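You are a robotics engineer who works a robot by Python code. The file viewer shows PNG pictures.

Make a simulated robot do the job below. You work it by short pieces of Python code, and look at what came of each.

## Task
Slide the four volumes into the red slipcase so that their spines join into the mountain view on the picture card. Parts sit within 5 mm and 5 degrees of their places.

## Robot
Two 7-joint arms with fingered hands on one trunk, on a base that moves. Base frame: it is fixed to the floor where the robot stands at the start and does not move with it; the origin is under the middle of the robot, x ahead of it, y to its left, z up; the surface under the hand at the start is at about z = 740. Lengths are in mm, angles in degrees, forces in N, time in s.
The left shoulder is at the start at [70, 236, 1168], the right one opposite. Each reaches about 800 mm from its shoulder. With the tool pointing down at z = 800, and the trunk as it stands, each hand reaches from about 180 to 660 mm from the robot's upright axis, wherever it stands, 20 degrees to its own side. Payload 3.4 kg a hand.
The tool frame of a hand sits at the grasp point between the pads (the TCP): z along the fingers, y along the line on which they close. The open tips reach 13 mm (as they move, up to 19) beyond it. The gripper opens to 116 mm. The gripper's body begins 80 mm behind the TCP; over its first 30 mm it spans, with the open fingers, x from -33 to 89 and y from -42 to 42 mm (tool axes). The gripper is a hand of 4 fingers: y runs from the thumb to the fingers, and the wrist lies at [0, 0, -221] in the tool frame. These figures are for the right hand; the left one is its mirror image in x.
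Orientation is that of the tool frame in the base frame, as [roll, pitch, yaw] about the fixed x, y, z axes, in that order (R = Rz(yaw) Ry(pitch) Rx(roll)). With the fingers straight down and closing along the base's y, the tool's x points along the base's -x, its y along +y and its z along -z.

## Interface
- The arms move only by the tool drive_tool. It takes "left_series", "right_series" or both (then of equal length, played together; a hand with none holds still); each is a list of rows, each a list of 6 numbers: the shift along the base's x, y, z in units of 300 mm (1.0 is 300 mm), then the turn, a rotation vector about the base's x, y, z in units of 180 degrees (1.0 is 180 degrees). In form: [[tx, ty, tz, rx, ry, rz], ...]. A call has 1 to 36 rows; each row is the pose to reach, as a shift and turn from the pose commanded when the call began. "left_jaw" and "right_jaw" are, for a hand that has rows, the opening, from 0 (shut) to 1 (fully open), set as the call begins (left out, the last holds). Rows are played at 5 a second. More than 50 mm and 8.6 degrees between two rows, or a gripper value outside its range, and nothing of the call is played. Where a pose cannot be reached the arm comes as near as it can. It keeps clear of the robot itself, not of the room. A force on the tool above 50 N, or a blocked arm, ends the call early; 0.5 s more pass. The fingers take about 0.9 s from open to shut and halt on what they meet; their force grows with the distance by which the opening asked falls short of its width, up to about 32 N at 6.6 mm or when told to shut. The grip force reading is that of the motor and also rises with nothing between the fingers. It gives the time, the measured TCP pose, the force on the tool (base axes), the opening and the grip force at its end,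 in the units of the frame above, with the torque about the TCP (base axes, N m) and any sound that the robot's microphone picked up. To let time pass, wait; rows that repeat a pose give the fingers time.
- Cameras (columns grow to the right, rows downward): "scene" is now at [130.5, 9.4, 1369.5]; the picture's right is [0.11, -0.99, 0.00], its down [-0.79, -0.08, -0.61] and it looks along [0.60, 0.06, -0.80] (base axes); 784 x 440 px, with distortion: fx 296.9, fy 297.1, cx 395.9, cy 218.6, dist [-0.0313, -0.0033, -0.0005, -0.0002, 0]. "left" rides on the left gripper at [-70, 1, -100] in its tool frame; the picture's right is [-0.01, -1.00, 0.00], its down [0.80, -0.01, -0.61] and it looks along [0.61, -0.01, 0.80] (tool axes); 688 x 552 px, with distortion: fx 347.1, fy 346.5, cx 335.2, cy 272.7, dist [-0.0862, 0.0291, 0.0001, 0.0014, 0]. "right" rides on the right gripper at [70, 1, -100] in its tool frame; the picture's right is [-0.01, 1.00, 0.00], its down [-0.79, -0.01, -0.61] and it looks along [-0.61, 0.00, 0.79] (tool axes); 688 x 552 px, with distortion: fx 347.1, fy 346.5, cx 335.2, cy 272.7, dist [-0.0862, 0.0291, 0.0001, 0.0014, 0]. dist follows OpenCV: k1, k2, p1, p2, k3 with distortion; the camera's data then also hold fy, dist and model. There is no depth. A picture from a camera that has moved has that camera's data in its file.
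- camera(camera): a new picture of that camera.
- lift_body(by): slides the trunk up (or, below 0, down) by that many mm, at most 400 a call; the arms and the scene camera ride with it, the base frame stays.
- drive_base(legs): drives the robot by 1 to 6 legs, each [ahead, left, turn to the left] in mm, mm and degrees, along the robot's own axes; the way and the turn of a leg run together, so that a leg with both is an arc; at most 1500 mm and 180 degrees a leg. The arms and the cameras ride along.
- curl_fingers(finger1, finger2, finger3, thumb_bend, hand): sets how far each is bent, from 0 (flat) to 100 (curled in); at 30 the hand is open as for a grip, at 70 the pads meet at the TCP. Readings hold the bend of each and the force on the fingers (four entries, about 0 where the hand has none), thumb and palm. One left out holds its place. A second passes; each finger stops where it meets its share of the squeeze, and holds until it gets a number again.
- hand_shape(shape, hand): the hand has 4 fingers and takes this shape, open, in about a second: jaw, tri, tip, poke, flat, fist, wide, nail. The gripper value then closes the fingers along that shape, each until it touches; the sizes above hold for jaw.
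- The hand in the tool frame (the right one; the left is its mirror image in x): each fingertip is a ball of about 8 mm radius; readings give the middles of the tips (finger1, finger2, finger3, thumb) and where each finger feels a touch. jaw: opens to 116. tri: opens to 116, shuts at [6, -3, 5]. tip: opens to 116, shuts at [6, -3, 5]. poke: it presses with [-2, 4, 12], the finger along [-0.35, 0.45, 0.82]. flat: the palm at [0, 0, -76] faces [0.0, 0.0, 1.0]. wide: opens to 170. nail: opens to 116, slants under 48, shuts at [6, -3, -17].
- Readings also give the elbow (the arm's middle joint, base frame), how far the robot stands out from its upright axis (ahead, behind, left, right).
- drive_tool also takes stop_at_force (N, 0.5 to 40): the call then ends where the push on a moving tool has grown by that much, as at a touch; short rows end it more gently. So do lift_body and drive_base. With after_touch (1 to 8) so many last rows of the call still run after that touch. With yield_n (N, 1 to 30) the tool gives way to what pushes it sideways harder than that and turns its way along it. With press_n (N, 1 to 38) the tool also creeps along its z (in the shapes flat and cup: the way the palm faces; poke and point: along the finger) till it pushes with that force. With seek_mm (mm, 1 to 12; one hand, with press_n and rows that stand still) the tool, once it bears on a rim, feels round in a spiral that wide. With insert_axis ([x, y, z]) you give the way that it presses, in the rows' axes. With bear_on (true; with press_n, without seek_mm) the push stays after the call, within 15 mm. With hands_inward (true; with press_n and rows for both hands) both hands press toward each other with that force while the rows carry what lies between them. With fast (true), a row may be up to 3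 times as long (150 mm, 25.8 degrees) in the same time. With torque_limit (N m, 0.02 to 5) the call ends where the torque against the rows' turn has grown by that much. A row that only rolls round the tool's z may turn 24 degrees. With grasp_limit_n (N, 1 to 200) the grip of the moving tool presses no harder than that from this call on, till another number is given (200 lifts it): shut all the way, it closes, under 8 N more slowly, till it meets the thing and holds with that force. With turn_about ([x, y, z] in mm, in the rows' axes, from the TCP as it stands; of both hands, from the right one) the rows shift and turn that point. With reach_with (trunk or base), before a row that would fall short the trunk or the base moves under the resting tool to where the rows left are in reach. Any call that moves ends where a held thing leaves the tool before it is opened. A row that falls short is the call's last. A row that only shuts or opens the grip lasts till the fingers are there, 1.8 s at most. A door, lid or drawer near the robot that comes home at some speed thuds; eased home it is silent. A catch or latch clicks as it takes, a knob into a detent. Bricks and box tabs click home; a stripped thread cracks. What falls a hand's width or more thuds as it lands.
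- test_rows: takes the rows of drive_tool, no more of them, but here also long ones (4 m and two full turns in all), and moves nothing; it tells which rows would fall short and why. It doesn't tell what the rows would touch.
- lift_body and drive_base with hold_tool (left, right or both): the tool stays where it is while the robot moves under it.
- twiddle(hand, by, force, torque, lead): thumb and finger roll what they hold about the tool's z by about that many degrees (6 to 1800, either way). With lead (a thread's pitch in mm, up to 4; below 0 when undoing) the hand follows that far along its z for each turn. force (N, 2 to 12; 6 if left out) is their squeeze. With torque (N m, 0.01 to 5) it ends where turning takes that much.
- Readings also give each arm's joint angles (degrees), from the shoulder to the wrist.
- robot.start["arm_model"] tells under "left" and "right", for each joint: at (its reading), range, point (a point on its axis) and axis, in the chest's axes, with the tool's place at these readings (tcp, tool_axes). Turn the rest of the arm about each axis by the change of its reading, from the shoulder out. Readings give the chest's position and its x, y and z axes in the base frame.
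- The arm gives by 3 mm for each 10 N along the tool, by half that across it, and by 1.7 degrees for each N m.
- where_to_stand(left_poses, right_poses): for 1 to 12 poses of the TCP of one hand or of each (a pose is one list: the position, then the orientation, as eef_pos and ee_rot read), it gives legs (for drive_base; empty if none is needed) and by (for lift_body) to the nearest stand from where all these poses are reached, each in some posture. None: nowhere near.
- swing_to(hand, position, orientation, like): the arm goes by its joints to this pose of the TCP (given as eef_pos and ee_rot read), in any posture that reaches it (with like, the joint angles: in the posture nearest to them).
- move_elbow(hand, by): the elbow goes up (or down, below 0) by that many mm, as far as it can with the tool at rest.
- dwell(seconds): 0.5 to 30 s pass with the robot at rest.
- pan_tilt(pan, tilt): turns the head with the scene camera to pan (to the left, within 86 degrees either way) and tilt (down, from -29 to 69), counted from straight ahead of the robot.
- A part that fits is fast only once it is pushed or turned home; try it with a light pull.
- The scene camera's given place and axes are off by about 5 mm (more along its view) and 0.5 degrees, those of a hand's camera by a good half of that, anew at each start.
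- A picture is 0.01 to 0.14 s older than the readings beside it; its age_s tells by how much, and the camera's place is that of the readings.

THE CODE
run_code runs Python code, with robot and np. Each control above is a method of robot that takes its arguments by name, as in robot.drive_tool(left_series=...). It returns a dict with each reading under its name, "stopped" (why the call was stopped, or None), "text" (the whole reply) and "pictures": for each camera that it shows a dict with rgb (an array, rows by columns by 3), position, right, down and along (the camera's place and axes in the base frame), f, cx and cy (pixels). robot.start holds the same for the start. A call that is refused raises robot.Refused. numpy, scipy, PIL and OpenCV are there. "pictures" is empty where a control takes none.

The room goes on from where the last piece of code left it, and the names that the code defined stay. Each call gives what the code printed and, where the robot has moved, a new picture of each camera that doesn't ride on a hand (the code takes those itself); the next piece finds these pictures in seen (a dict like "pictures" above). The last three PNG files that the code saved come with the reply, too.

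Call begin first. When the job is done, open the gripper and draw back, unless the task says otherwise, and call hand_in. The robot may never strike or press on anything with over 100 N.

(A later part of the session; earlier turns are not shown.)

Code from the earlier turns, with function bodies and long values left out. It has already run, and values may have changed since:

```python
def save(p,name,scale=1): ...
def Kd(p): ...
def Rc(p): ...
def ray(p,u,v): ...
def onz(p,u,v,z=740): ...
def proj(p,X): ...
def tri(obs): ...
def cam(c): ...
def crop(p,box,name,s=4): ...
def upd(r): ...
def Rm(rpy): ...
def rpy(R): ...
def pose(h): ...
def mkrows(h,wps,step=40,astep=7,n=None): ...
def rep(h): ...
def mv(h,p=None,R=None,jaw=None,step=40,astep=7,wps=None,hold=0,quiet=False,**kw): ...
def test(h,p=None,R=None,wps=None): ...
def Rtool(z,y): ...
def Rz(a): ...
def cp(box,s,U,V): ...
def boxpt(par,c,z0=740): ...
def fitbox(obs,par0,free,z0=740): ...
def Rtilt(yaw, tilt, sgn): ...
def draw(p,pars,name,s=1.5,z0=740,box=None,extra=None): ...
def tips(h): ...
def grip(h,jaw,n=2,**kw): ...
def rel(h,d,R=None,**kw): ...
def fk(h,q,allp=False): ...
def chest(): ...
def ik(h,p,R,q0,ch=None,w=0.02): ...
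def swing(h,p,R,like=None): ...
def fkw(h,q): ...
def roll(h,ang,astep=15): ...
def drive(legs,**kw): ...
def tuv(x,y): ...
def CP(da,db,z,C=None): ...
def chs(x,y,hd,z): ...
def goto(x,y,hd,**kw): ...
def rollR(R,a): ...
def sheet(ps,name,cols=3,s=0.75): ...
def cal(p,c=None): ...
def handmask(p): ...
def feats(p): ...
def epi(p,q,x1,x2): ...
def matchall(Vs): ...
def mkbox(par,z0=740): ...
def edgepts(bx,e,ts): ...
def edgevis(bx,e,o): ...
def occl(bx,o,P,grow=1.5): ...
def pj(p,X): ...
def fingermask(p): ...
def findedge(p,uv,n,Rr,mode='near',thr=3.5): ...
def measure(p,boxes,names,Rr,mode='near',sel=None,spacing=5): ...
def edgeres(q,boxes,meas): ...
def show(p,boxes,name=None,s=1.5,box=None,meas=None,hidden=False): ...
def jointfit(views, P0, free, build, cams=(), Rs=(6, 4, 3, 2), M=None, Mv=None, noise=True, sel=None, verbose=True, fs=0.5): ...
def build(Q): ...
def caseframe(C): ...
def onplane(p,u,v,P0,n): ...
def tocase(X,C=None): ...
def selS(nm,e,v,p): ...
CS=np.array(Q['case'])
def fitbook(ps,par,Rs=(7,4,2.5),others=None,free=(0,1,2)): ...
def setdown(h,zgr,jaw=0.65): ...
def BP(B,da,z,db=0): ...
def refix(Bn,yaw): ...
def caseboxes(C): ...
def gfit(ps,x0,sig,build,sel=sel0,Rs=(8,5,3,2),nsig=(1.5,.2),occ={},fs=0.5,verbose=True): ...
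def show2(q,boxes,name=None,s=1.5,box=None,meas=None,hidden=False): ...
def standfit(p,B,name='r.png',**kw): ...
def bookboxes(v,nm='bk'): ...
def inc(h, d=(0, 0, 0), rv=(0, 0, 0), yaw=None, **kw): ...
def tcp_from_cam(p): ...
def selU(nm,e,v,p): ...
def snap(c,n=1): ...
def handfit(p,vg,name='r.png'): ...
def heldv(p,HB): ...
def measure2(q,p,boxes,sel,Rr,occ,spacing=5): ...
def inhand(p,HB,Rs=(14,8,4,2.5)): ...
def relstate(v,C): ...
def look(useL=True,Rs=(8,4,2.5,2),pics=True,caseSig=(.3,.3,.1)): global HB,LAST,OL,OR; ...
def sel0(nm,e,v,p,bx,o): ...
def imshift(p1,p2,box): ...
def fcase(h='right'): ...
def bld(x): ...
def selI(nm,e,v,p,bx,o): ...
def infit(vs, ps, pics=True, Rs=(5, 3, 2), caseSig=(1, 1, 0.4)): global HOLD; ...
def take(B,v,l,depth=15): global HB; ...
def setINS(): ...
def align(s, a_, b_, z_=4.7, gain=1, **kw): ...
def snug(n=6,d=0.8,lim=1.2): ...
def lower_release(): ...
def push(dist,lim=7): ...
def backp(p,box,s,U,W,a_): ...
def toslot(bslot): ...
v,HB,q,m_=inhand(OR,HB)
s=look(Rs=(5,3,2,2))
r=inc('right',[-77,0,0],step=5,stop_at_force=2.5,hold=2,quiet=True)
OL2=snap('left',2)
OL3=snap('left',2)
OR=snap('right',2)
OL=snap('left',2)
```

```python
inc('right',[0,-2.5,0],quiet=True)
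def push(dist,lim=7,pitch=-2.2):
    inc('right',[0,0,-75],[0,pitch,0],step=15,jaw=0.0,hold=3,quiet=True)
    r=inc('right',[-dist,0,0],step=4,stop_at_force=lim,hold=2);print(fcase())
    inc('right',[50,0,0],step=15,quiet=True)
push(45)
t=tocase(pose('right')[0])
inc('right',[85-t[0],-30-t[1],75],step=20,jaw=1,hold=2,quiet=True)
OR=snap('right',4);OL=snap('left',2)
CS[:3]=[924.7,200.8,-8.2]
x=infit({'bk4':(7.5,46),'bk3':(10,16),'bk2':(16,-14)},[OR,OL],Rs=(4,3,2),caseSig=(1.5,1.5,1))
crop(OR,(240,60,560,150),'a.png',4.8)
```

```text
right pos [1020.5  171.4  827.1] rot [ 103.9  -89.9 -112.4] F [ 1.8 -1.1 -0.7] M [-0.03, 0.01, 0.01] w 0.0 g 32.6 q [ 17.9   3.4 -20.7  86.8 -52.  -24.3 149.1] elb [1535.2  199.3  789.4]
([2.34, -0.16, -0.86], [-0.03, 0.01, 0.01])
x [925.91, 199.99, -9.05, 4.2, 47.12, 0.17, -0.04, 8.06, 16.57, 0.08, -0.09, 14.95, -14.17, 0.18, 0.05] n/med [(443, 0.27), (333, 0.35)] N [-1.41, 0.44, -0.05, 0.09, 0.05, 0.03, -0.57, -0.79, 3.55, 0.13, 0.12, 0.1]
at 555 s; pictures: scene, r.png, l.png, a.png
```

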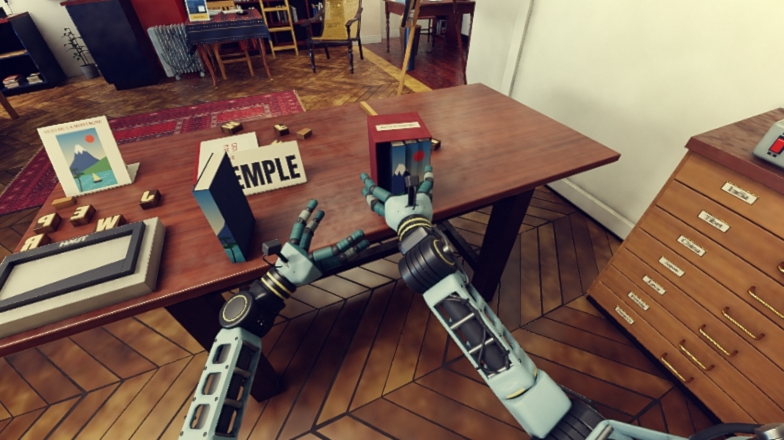

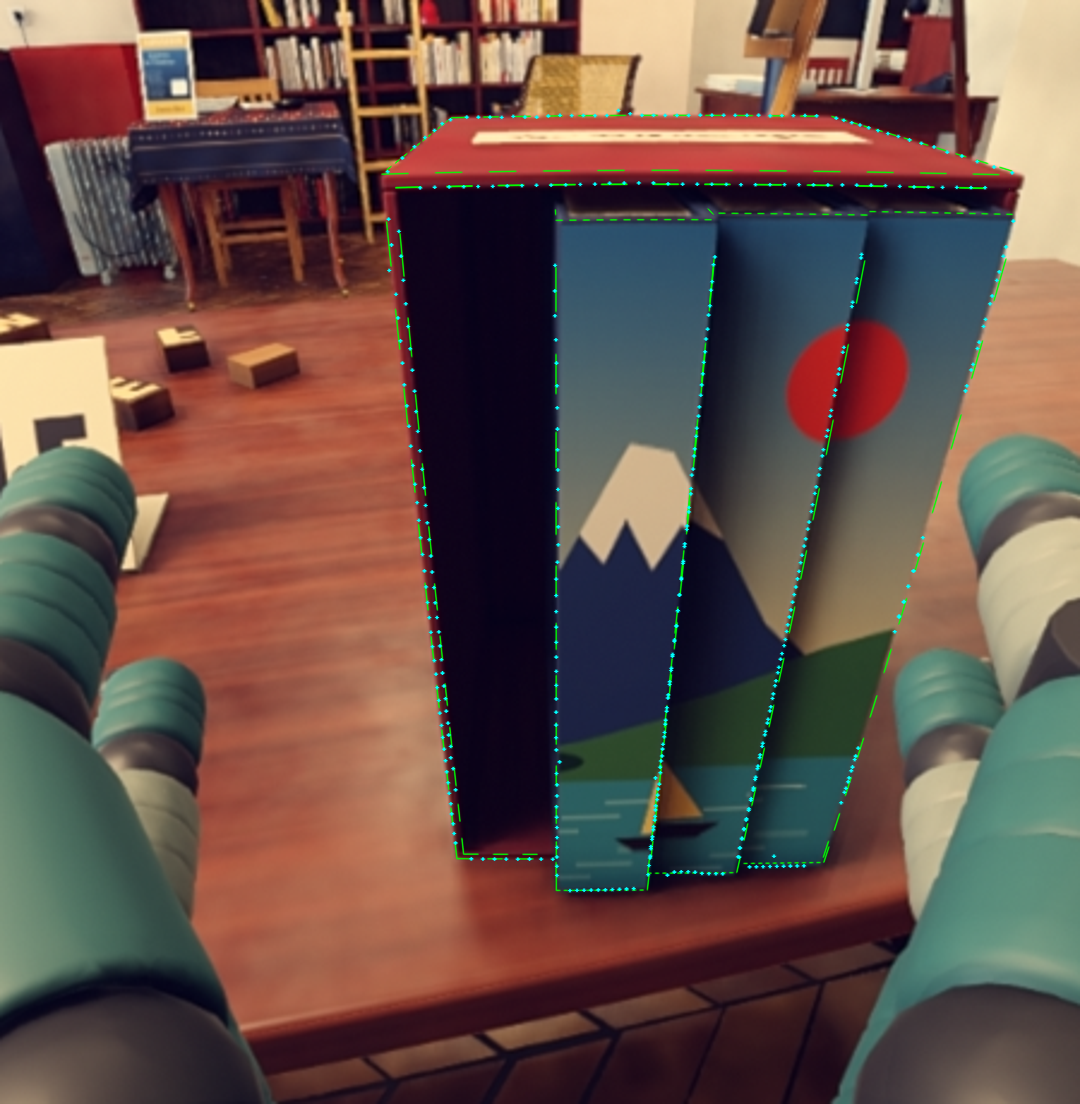

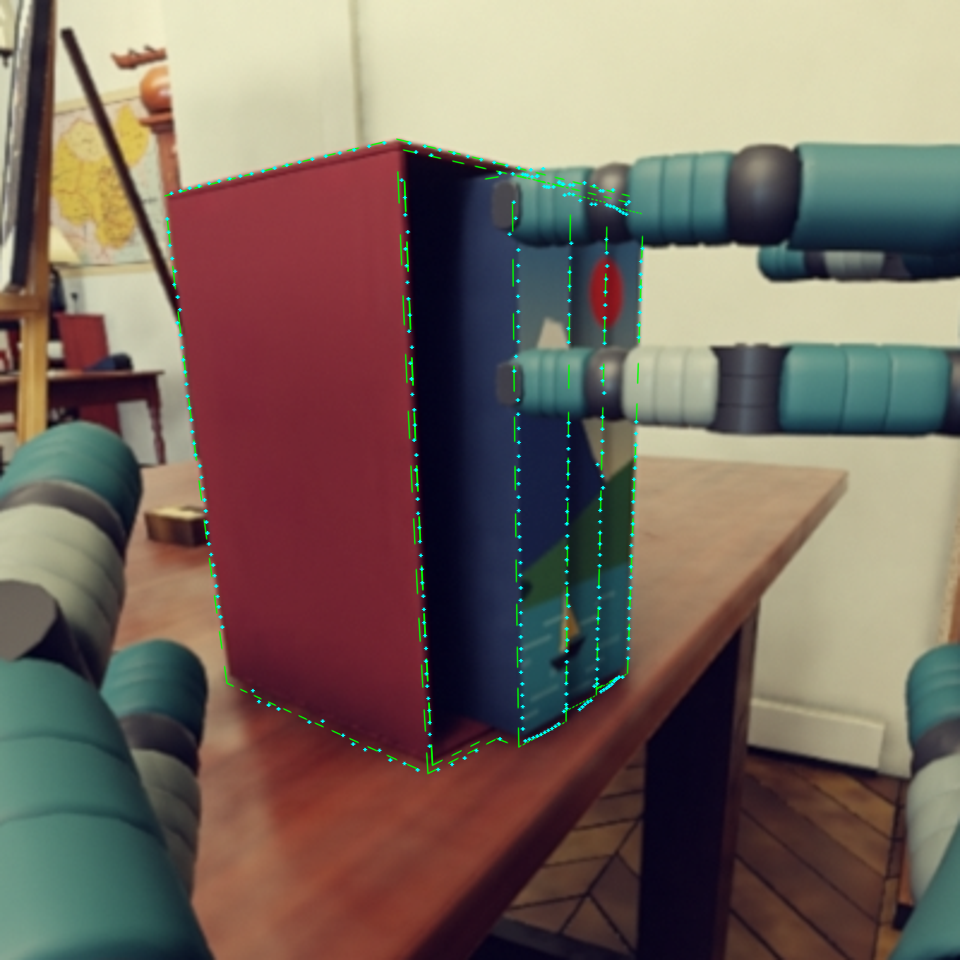

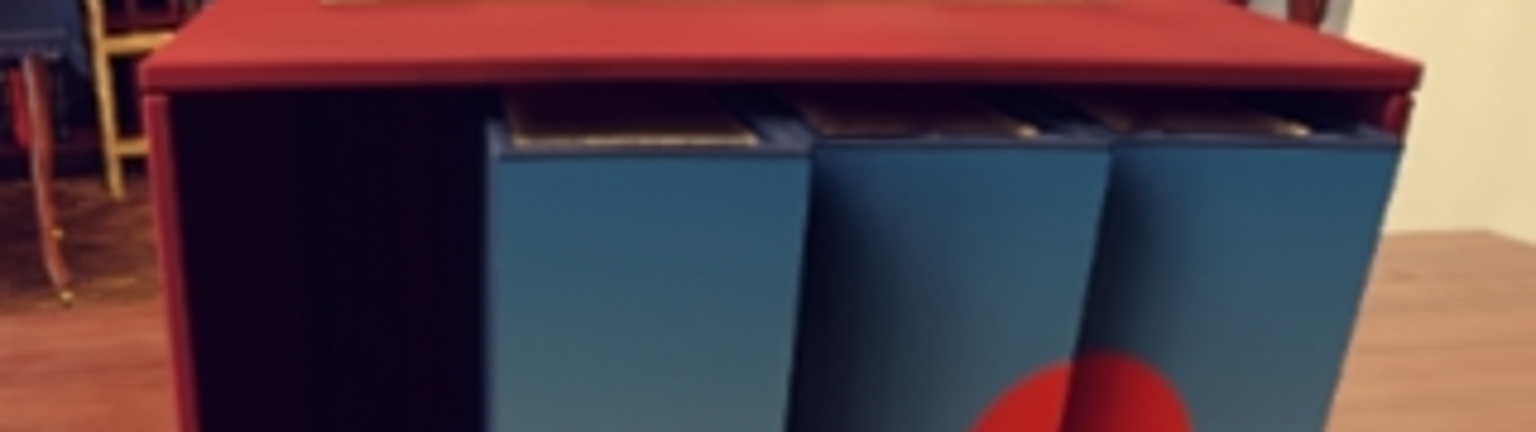

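```python
POS={'bk4':(6,46),'bk3':(9,16),'bk2':(15,-14.1)}
wp=[(CP(180,-280,200),Rtilt(135,95,1)),(CP(150,-380,320),Rtilt(171,78,1))]
r=test('left',wps=wp)
mv('left',wps=wp,step=25,astep=6)
mv('right',wps=[(CP(80,0,280),Rtilt(171.2,75,-1)),(CP(-20,0,310),Rtilt(171.2,55,-1))],step=25,astep=6,hold=1)
T1=snap('right',3)
def selT(nm,e,v,p,bx,o): return nm=='case' and e[0]!=2 and e[2]==1 and e[:2]!=(1,1)
x,qs,ms=gfit([T1],[924.8,200.5,-8.7],[3,3,2],lambda x:caseboxes(x),sel=selT,Rs=(7,4,2),nsig=None)
show2(qs[0],caseboxes(x),'r.png',s=2.5,box=(130,100,530,460),meas=ms[0])
```

```text
every row is in reach
left fingertips at the last pose, as now bent (base frame): [[1070.0, -271.0, 1077.0], [1078.0, -272.0, 1039.0], [1098.0, -141.0, 1040.0], [1091.0, -140.0, 1076.0]]
left pos [1089.6 -205.1 1058.7] rot [179.8  78.3  -9.2] F [ 0.2 -0.7 -0.3] M [0.02, 0.02, -0.04] w 116.0 g 0.2 q [ 31.1   8.4  -4.5 133.4   3.  -85.4  98.8] elb [1408.4 -301.6  825.9]
right pos [ 970.9  193.2 1050. ] rot [180.  -54.8 171.3] F [ 0.5  0.1 -0.3] M [-0.02, 0.01, 0.03] w 115.3 g 0.1 q [ 70.4  -0.3 -15.8  69.    3.4 -84.  105.4] elb [1382.   209.6  977.3]
x [924.17, 201.93, -9.05] n/med [(110, 0.17)] N []
at 562 s; pictures: scene, r.png
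```

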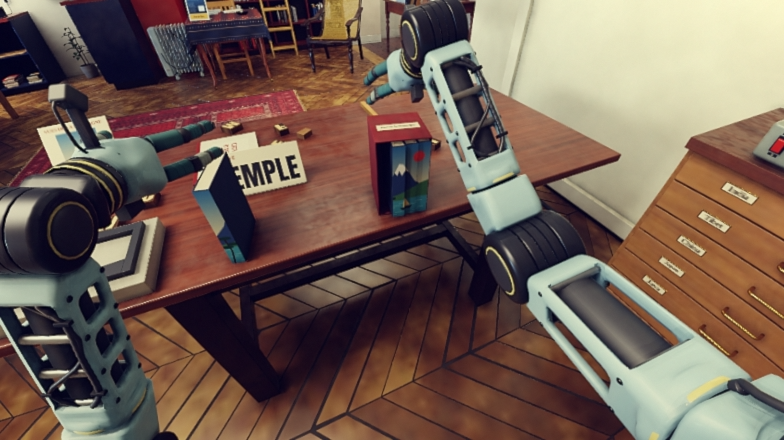

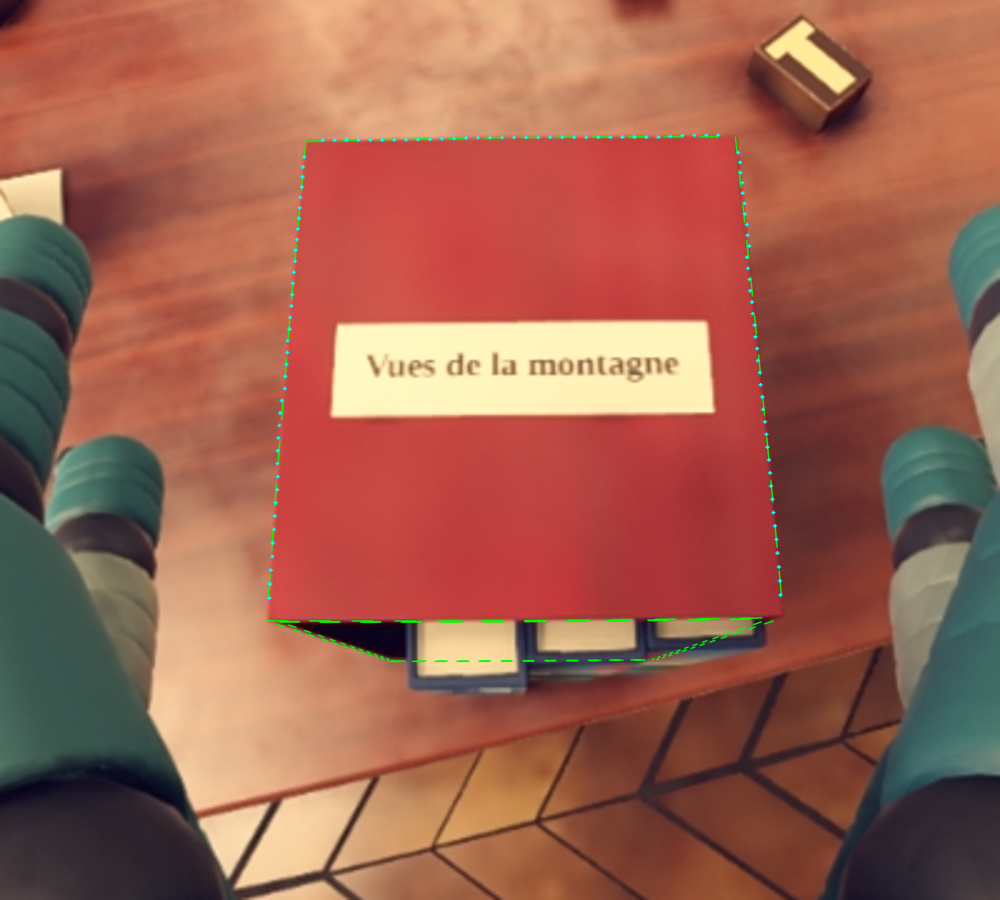

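```python
CS[:3]=[924.4,201.3,-9.03]
mv('right',wps=[(CP(90,0,290),Rtilt(171,75,-1)),(CP(190,-60,165),Rtilt(171,90,-1))],step=25,astep=6)
drive([[0,210,0]])
B1=np.array([960.3,-200.9,-8.8,140,30,200]);Rh=Rtilt(B1[2]+180,90,-1)
r=test('right',wps=[(BP(B1,90,162),Rh),(BP(B1,45,162),Rh),(BP(B1,-15,162),Rh),(BP(B1,80,175),Rh)])
assert 'every row' in r['text']
mv('right',wps=[(BP(B1,90,162),Rh),(BP(B1,45,162),Rh)],step=25,hold=1,jaw=0.55)
R_=snap('right',2)
v,l,ang=standfit(R_,B1)
```

```text
right pos [1172.2  100.6  904.4] rot [-31.8 -89.7  22.9] F [-0.4 -0.3 -0.1] M [-0.03, -0.01, 0.03] w 115.3 g 0.0 q [  3.   13.3 -38.7 127.4 -50.7 -53.9 141.4] elb [1618.5  228.7  775.8]
base [1650.7, -269.7, 171.8] [585.0, 263.0, 327.0, 350.0]
every row is in reach
right fingertips at the last pose, as now bent (base frame): [[1114.0, -157.0, 932.0], [1114.0, -157.0, 894.0], [1094.0, -288.0, 895.0], [1094.0, -288.0, 933.0]]
right pos [1074.9 -218.5  900.8] rot [-64.4 -89.9  55.3] F [-0.4  0.   0. ] M [0.02, 0.02, 0.0] w 64.7 g 0.1 q [ 17.7  -6.6 -46.9  99.6 -61.6 -56.1 148.3] elb [1505.   -66.2  793.4]
x [1028.95, -211.97, 739.12, -8.83, 0.09, -0.02] n/med [(116, 0.29)] N []
TCP in book frame [46.8, -0.41, 160.57] tool rot [-0.11, -0.03, -0.19]
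at 569 s; pictures: scene, r.png
```

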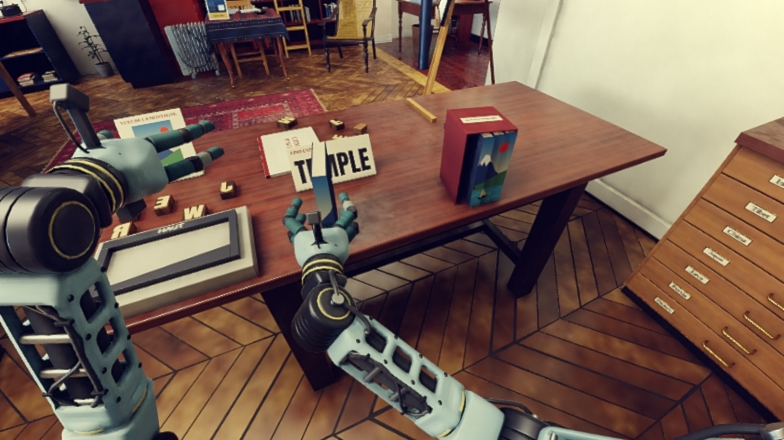

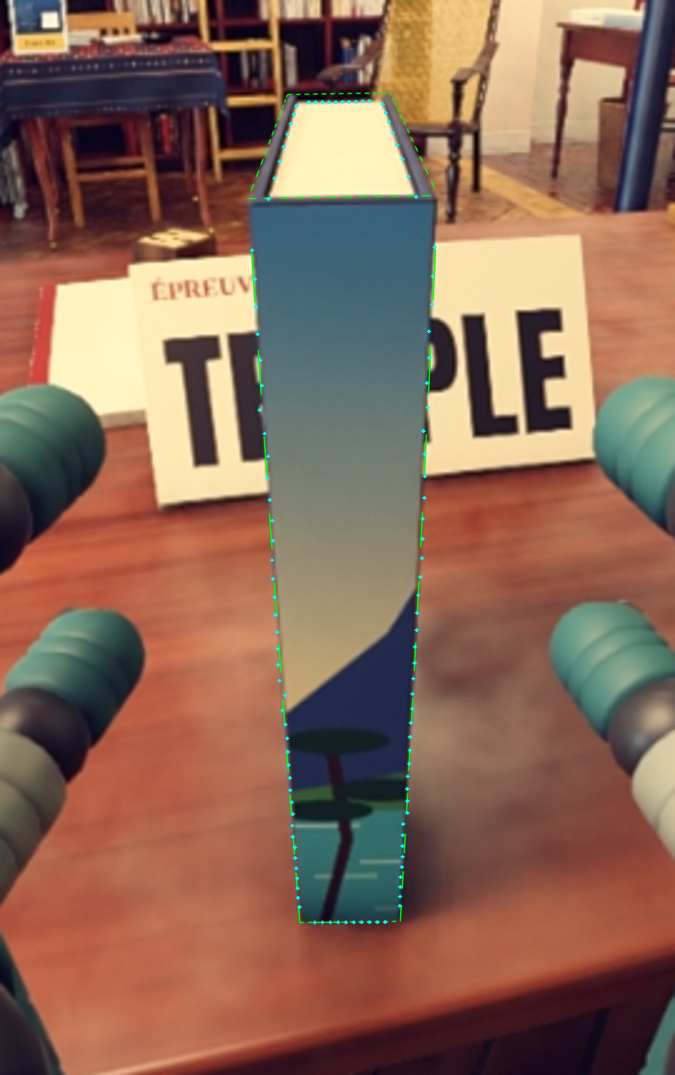

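```python
take(B1,v,l)
t=tocase(pose('right')[0]);print(t)
inc('right',[165-t[0],0,0],step=20,quiet=True)
drive([[0,-190,0]])
t=tocase(pose('right')[0]);print(t)
inc('right',[160-t[0],-49-t[1],0],step=20)
setINS();LASTBOOK=True
POSE_L=(CP(140,-190,115),Rtilt(117,107,1))
wp=[(CP(185,-300,270),Rtilt(145,88,1)),(CP(170,-240,170),Rtilt(125,100,1)),POSE_L]
r=test('left',wps=wp)
assert 'every row' in r['text']
mv('left',wps=wp,step=25,astep=6)
OR=snap('right',2)
v,HB,q,m_=inhand(OR,HB)
s=relstate(v,CS);print({k:np.round(w,1).tolist() for k,w in s.items()})
align(s,27,-48,5.5)
s=look(Rs=(5,3,2,2))
```

```text
x [1026.88, -210.19, 738.76, -8.83, 0.24, 0.04] n/med [(110, 0.22)] N []
TCP in book frame [-14.03, 0.5, 160.47] tool rot [-0.16, -0.14, -0.15]
right pos [1012.4 -208.6  899.5] rot [-47.3 -89.9  38.2] F [-0.9 -1.1  2.4] M [0.03, -0.03, -0.07] w 24.9 g 31.9 q [ 27.2  -9.  -42.3  85.9 -58.8 -50.9 152. ] elb [1464.9  -66.   819. ]
  tips [[18.9, 19.4, 5.7], [-19.0, 19.5, 4.7], [-18.5, -19.1, 4.3], [18.1, -18.8, 4.3]] ff [29.3, 29.5, 28.5, 0.0, 30.8, 0.0]
([-0.06, 0.03, -5.61], [-0.02, -0.29, -0.01])
x [1030.76, -211.22, 755.11, -8.49, -0.86, 0.02] n/med [(106, 0.23)] N []
TCP in book frame [-16.47, -0.95, 160.92] tool rot [0.01, 0.79, -0.6]
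[  81.3 -391.5  175.8]
base [1681.5, -80.5, 171.6] [586.0, 263.0, 328.0, 294.0]
[ 162.7 -196.3  175.8]
right pos [1144.3  119.9  918. ] rot [ 164.9  -89.8 -173.9] F [ 0.7  0.4 -5.2] M [-0.05, -0.3, -0.01] w 25.2 g 32.4 q [  8.5  17.4 -34.3 126.  -41.2 -53.9 140. ] elb [1589.2  241.7  784. ]
every row is in reach
left fingertips at the last pose, as now bent (base frame): [[1045.0, -51.0, 876.0], [1040.0, -41.0, 839.0], [1157.0, 20.0, 839.0], [1162.0, 10.0, 875.0]]
left pos [1103.9  -18.5  854.9] rot [ -0.1  73.  117.2] F [-0.2 -1.2  0. ] M [0.02, 0.0, 0.05] w 116.0 g 0.0 q [ 11.8   5.  -11.8  86.7 114.7 -43.1  -7.9] elb [1490.8 -305.6  779.3]
t 585.7 TCP in book [-15.53, -0.82, 160.99] tool rot [0.09, 2.13, -0.58]
{'FT': [35.0, -47.1, 210.1], 'FB': [42.7, -47.8, 10.2], 'ST': [174.8, -45.5, 215.5], 'SB': [182.6, -46.2, 15.7], 'ang': [-0.2, -2.2, 0.6]}
d [-9.3 -2.2 -9.4] rv [0.22, 2.22, -0.65]
t 586.9 TCP in book [-15.46, -0.83, 161.02] tool rot [0.04, 2.23, -0.55]
x [1152.26, 114.78, 746.19, -9.03, -0.5, 0.06, 924.33, 201.31, -9.01] n/med [(177, 0.19), (194, 0.09)] N [0.08, 0.33, -2.76, 0.1, 0.11, -0.15, -0.62, 0.65, 0.83, 0.39, -0.13, -0.01]
{'FT': [27.2, -49.9, 205.5], 'FB': [29.0, -49.7, 5.5], 'ST': [167.2, -50.0, 206.7], 'SB': [169.0, -49.8, 6.7], 'ang': [0.1, -0.5, -0.0]}
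at 587 s; pictures: scene, r.png, l.png
```

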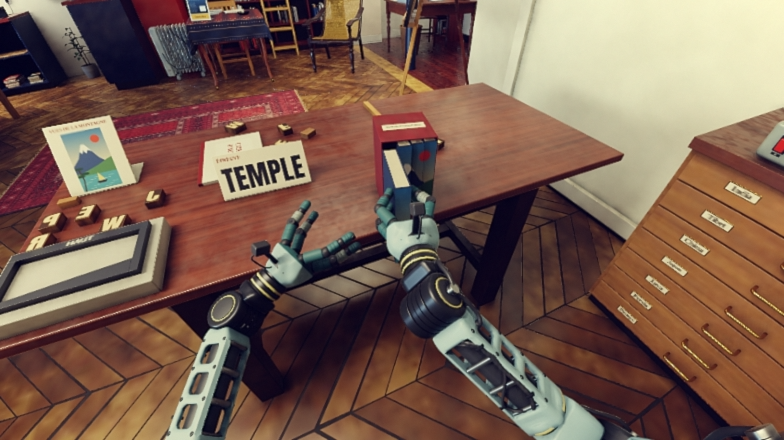

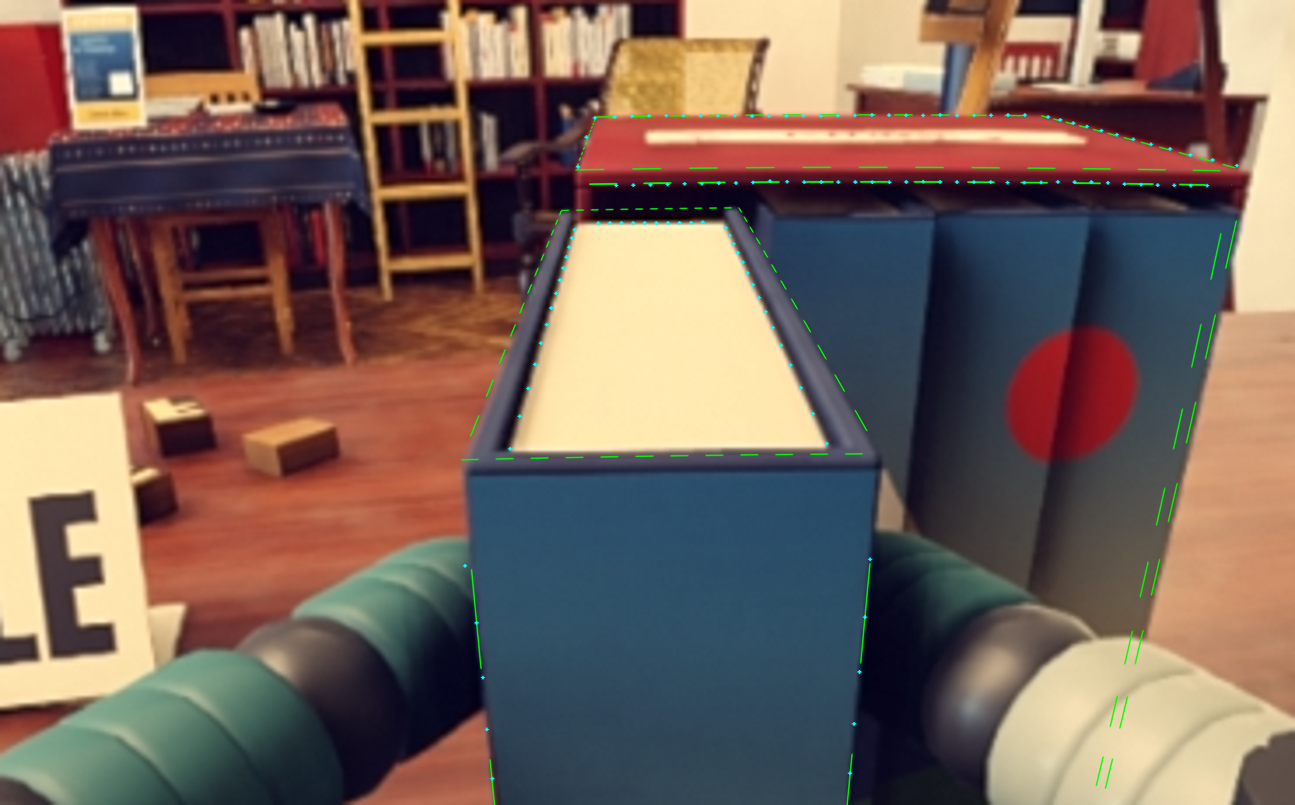

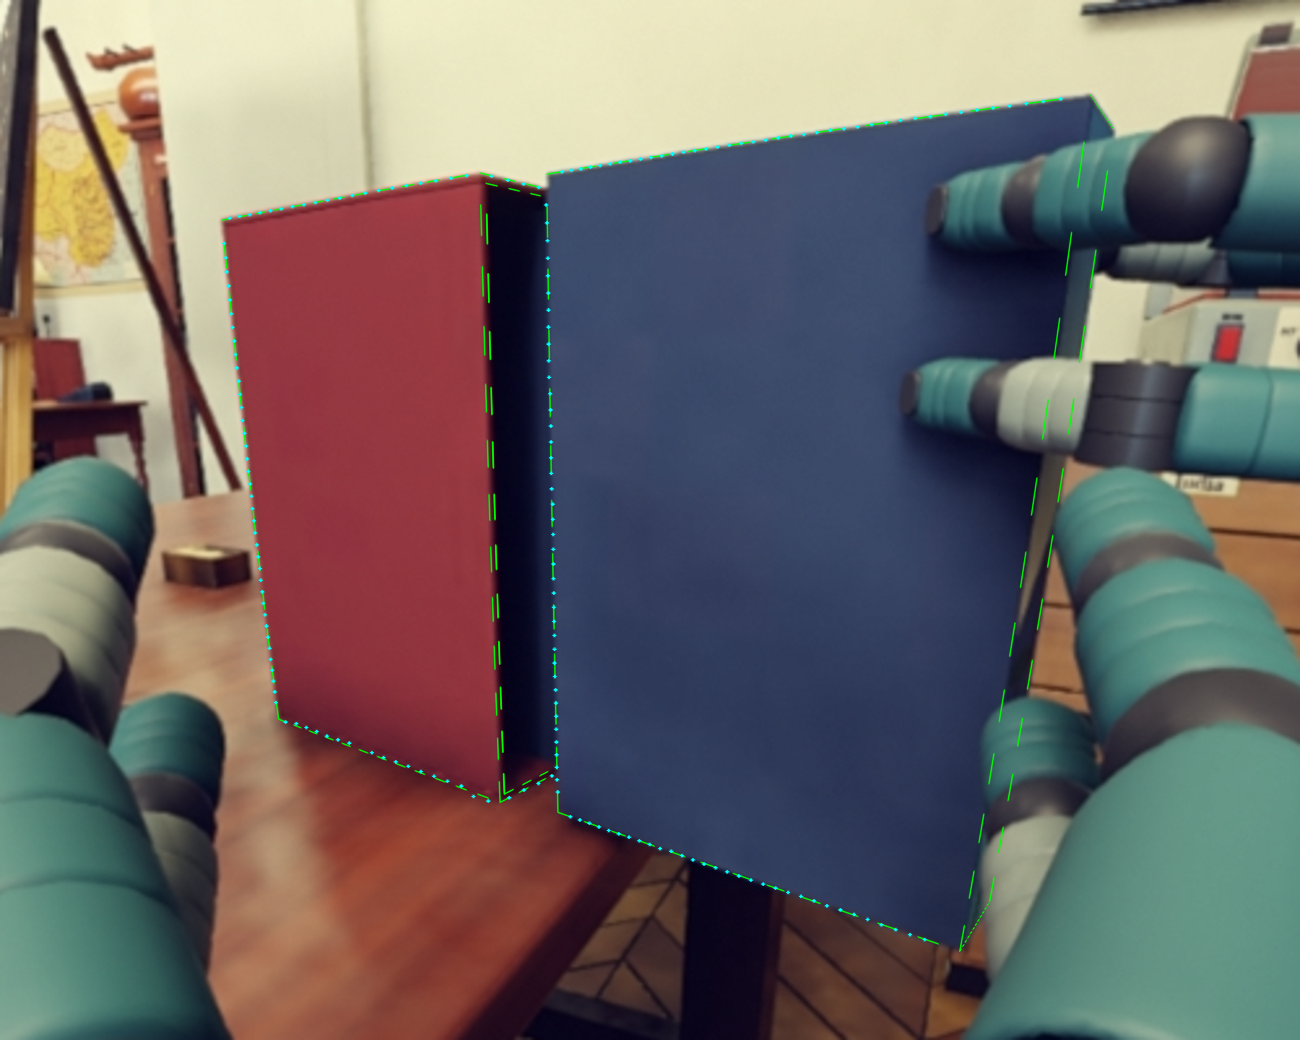

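```python
align(s,6,-47.5,4.8,gain=0.8,stop_at_force=3)
s=look(Rs=(5,3,2,2))
crop(OR,(280,55,400,125),'a.png',11)
```

```text
d [-21.7   2.4  -1.5] rv [-0.05, 0.4, 0.01]
t 588.4 TCP in book [-15.51, -0.84, 161.05] tool rot [-0.01, 2.25, -0.52]
x [1129.38, 119.73, 745.05, -9.0, -0.08, -0.09, 924.36, 201.31, -9.02] n/med [(182, 0.18), (183, 0.08)] N [-0.21, 0.07, -1.64, 0.11, -0.03, 0.02, -0.3, 0.74, 0.74, 0.38, -0.11, 0.01]
{'FT': [5.3, -48.2, 205.3], 'FB': [5.6, -48.5, 5.3], 'ST': [145.3, -48.1, 205.6], 'SB': [145.6, -48.4, 5.6], 'ang': [-0.1, -0.1, 0.0]}
at 588 s; pictures: scene, r.png, l.png, a.png
```

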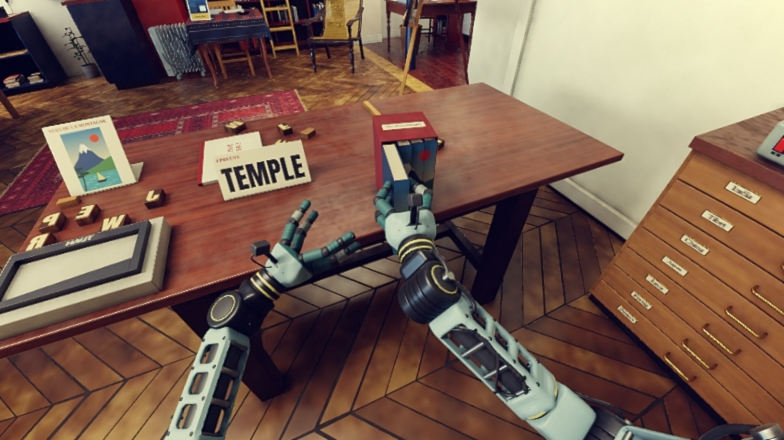

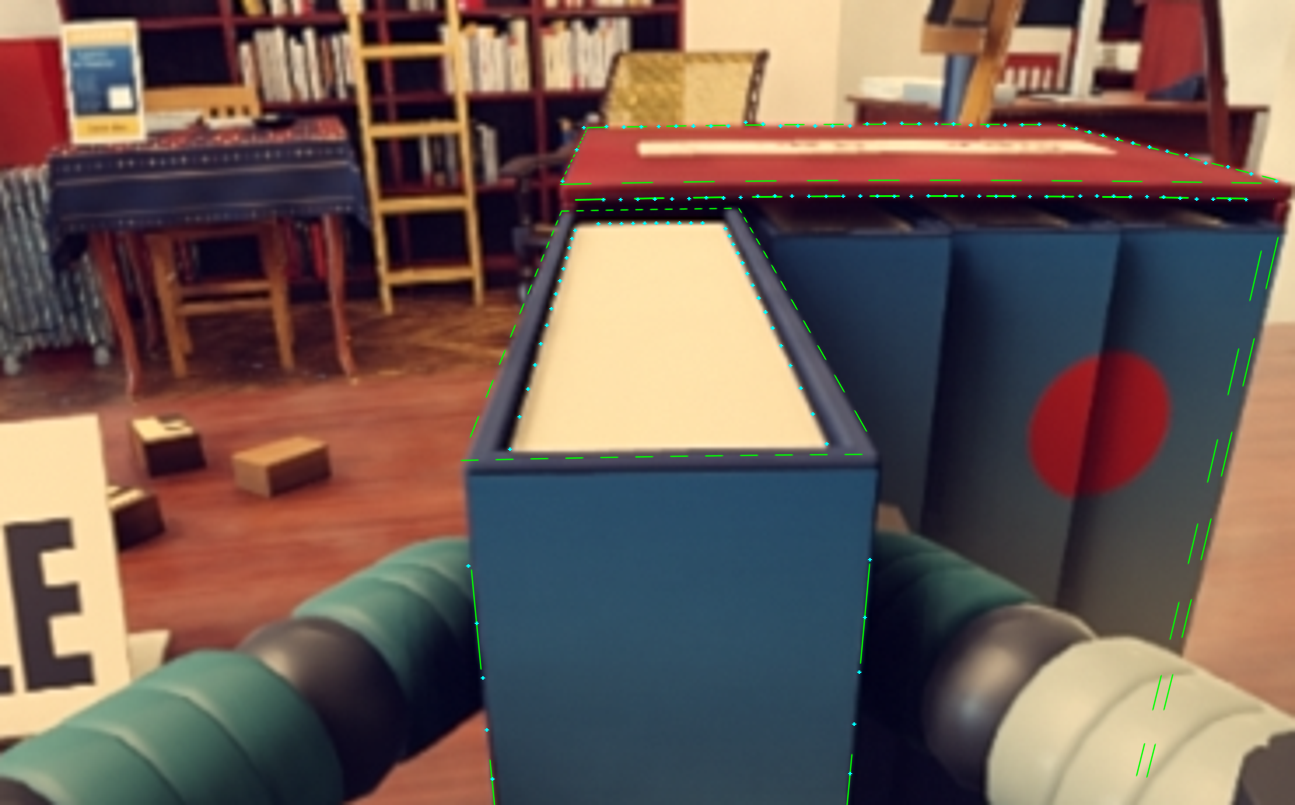

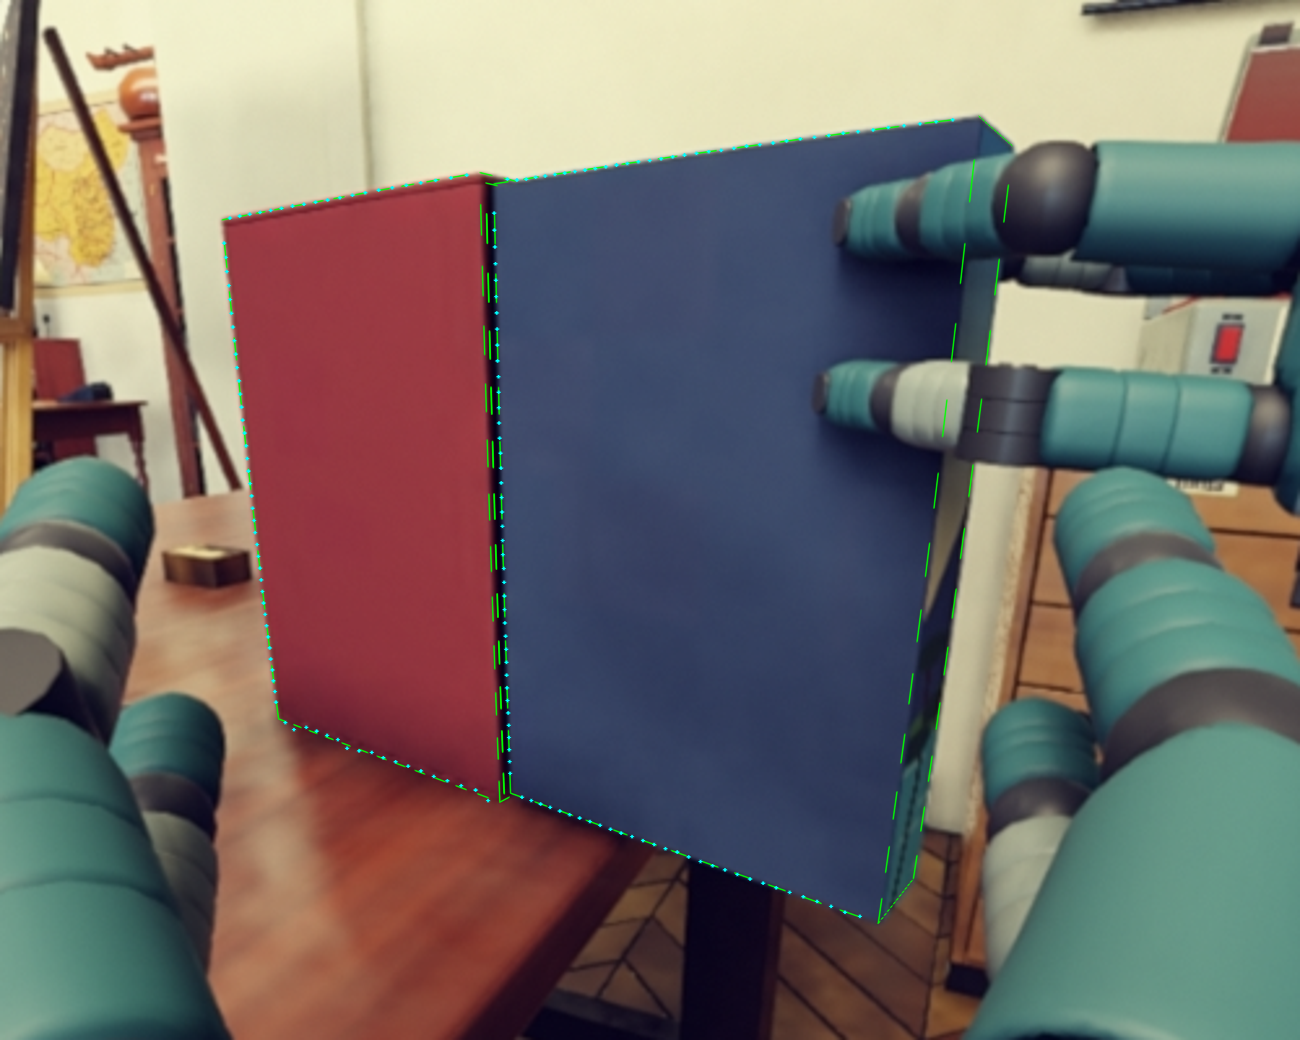

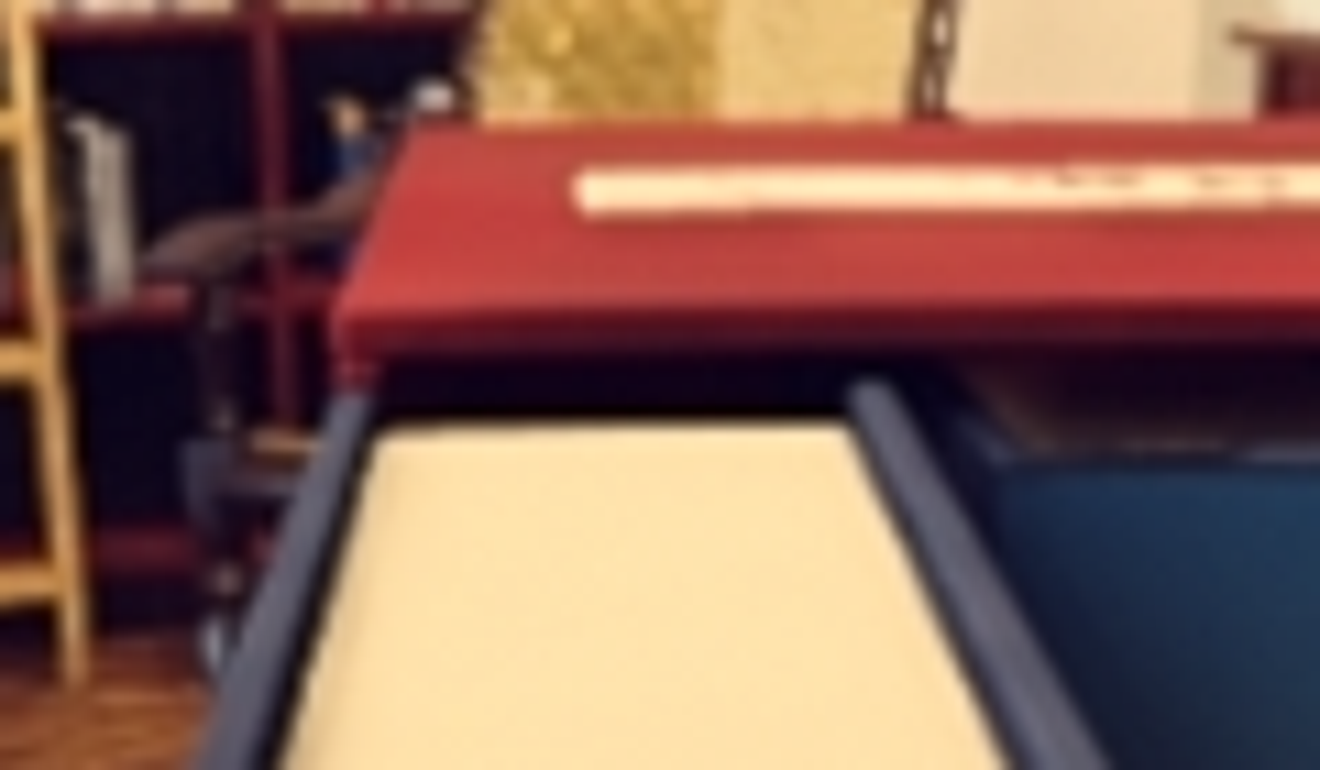

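```python
inc('right',[0,3.0,-0.6],[0.1,0,0],step=1.5,hold=4,quiet=True);print(fcase())
for i in range(4):
    inc('right',[0,0.6,0],hold=5,quiet=True);f=fcase();print(f)
    if f[0][1]<-0.55 and f[1][2]>0.04: break
s=look(Rs=(4,3,2,2))
crop(OR,(280,55,400,125),'a.png',11)
```

```text
([-0.12, -0.34, -5.73], [-0.01, -0.28, 0.01])
([0.07, 0.34, -5.67], [0.01, -0.29, -0.02])
([-0.23, -0.27, -5.79], [-0.0, -0.29, 0.06])
([0.25, -0.73, -5.53], [-0.0, -0.29, 0.1])
t 593.7 TCP in book [-15.55, -0.74, 161.04] tool rot [-0.06, 2.31, -0.73]
x [1130.62, 124.8, 743.91, -8.69, -0.15, -0.04, 924.38, 201.32, -9.02] n/med [(182, 0.16), (183, 0.07)] N [-0.41, -0.79, -1.2, 0.17, 0.01, 0.04, -0.0, 0.52, 0.17, 0.44, -0.11, 0.03]
{'FT': [5.5, -43.9, 204.1], 'FB': [6.0, -44.0, 4.1], 'ST': [145.5, -43.1, 204.4], 'SB': [146.0, -43.2, 4.4], 'ang': [-0.0, -0.1, 0.3]}
at 594 s; pictures: scene, r.png, l.png, a.png
```

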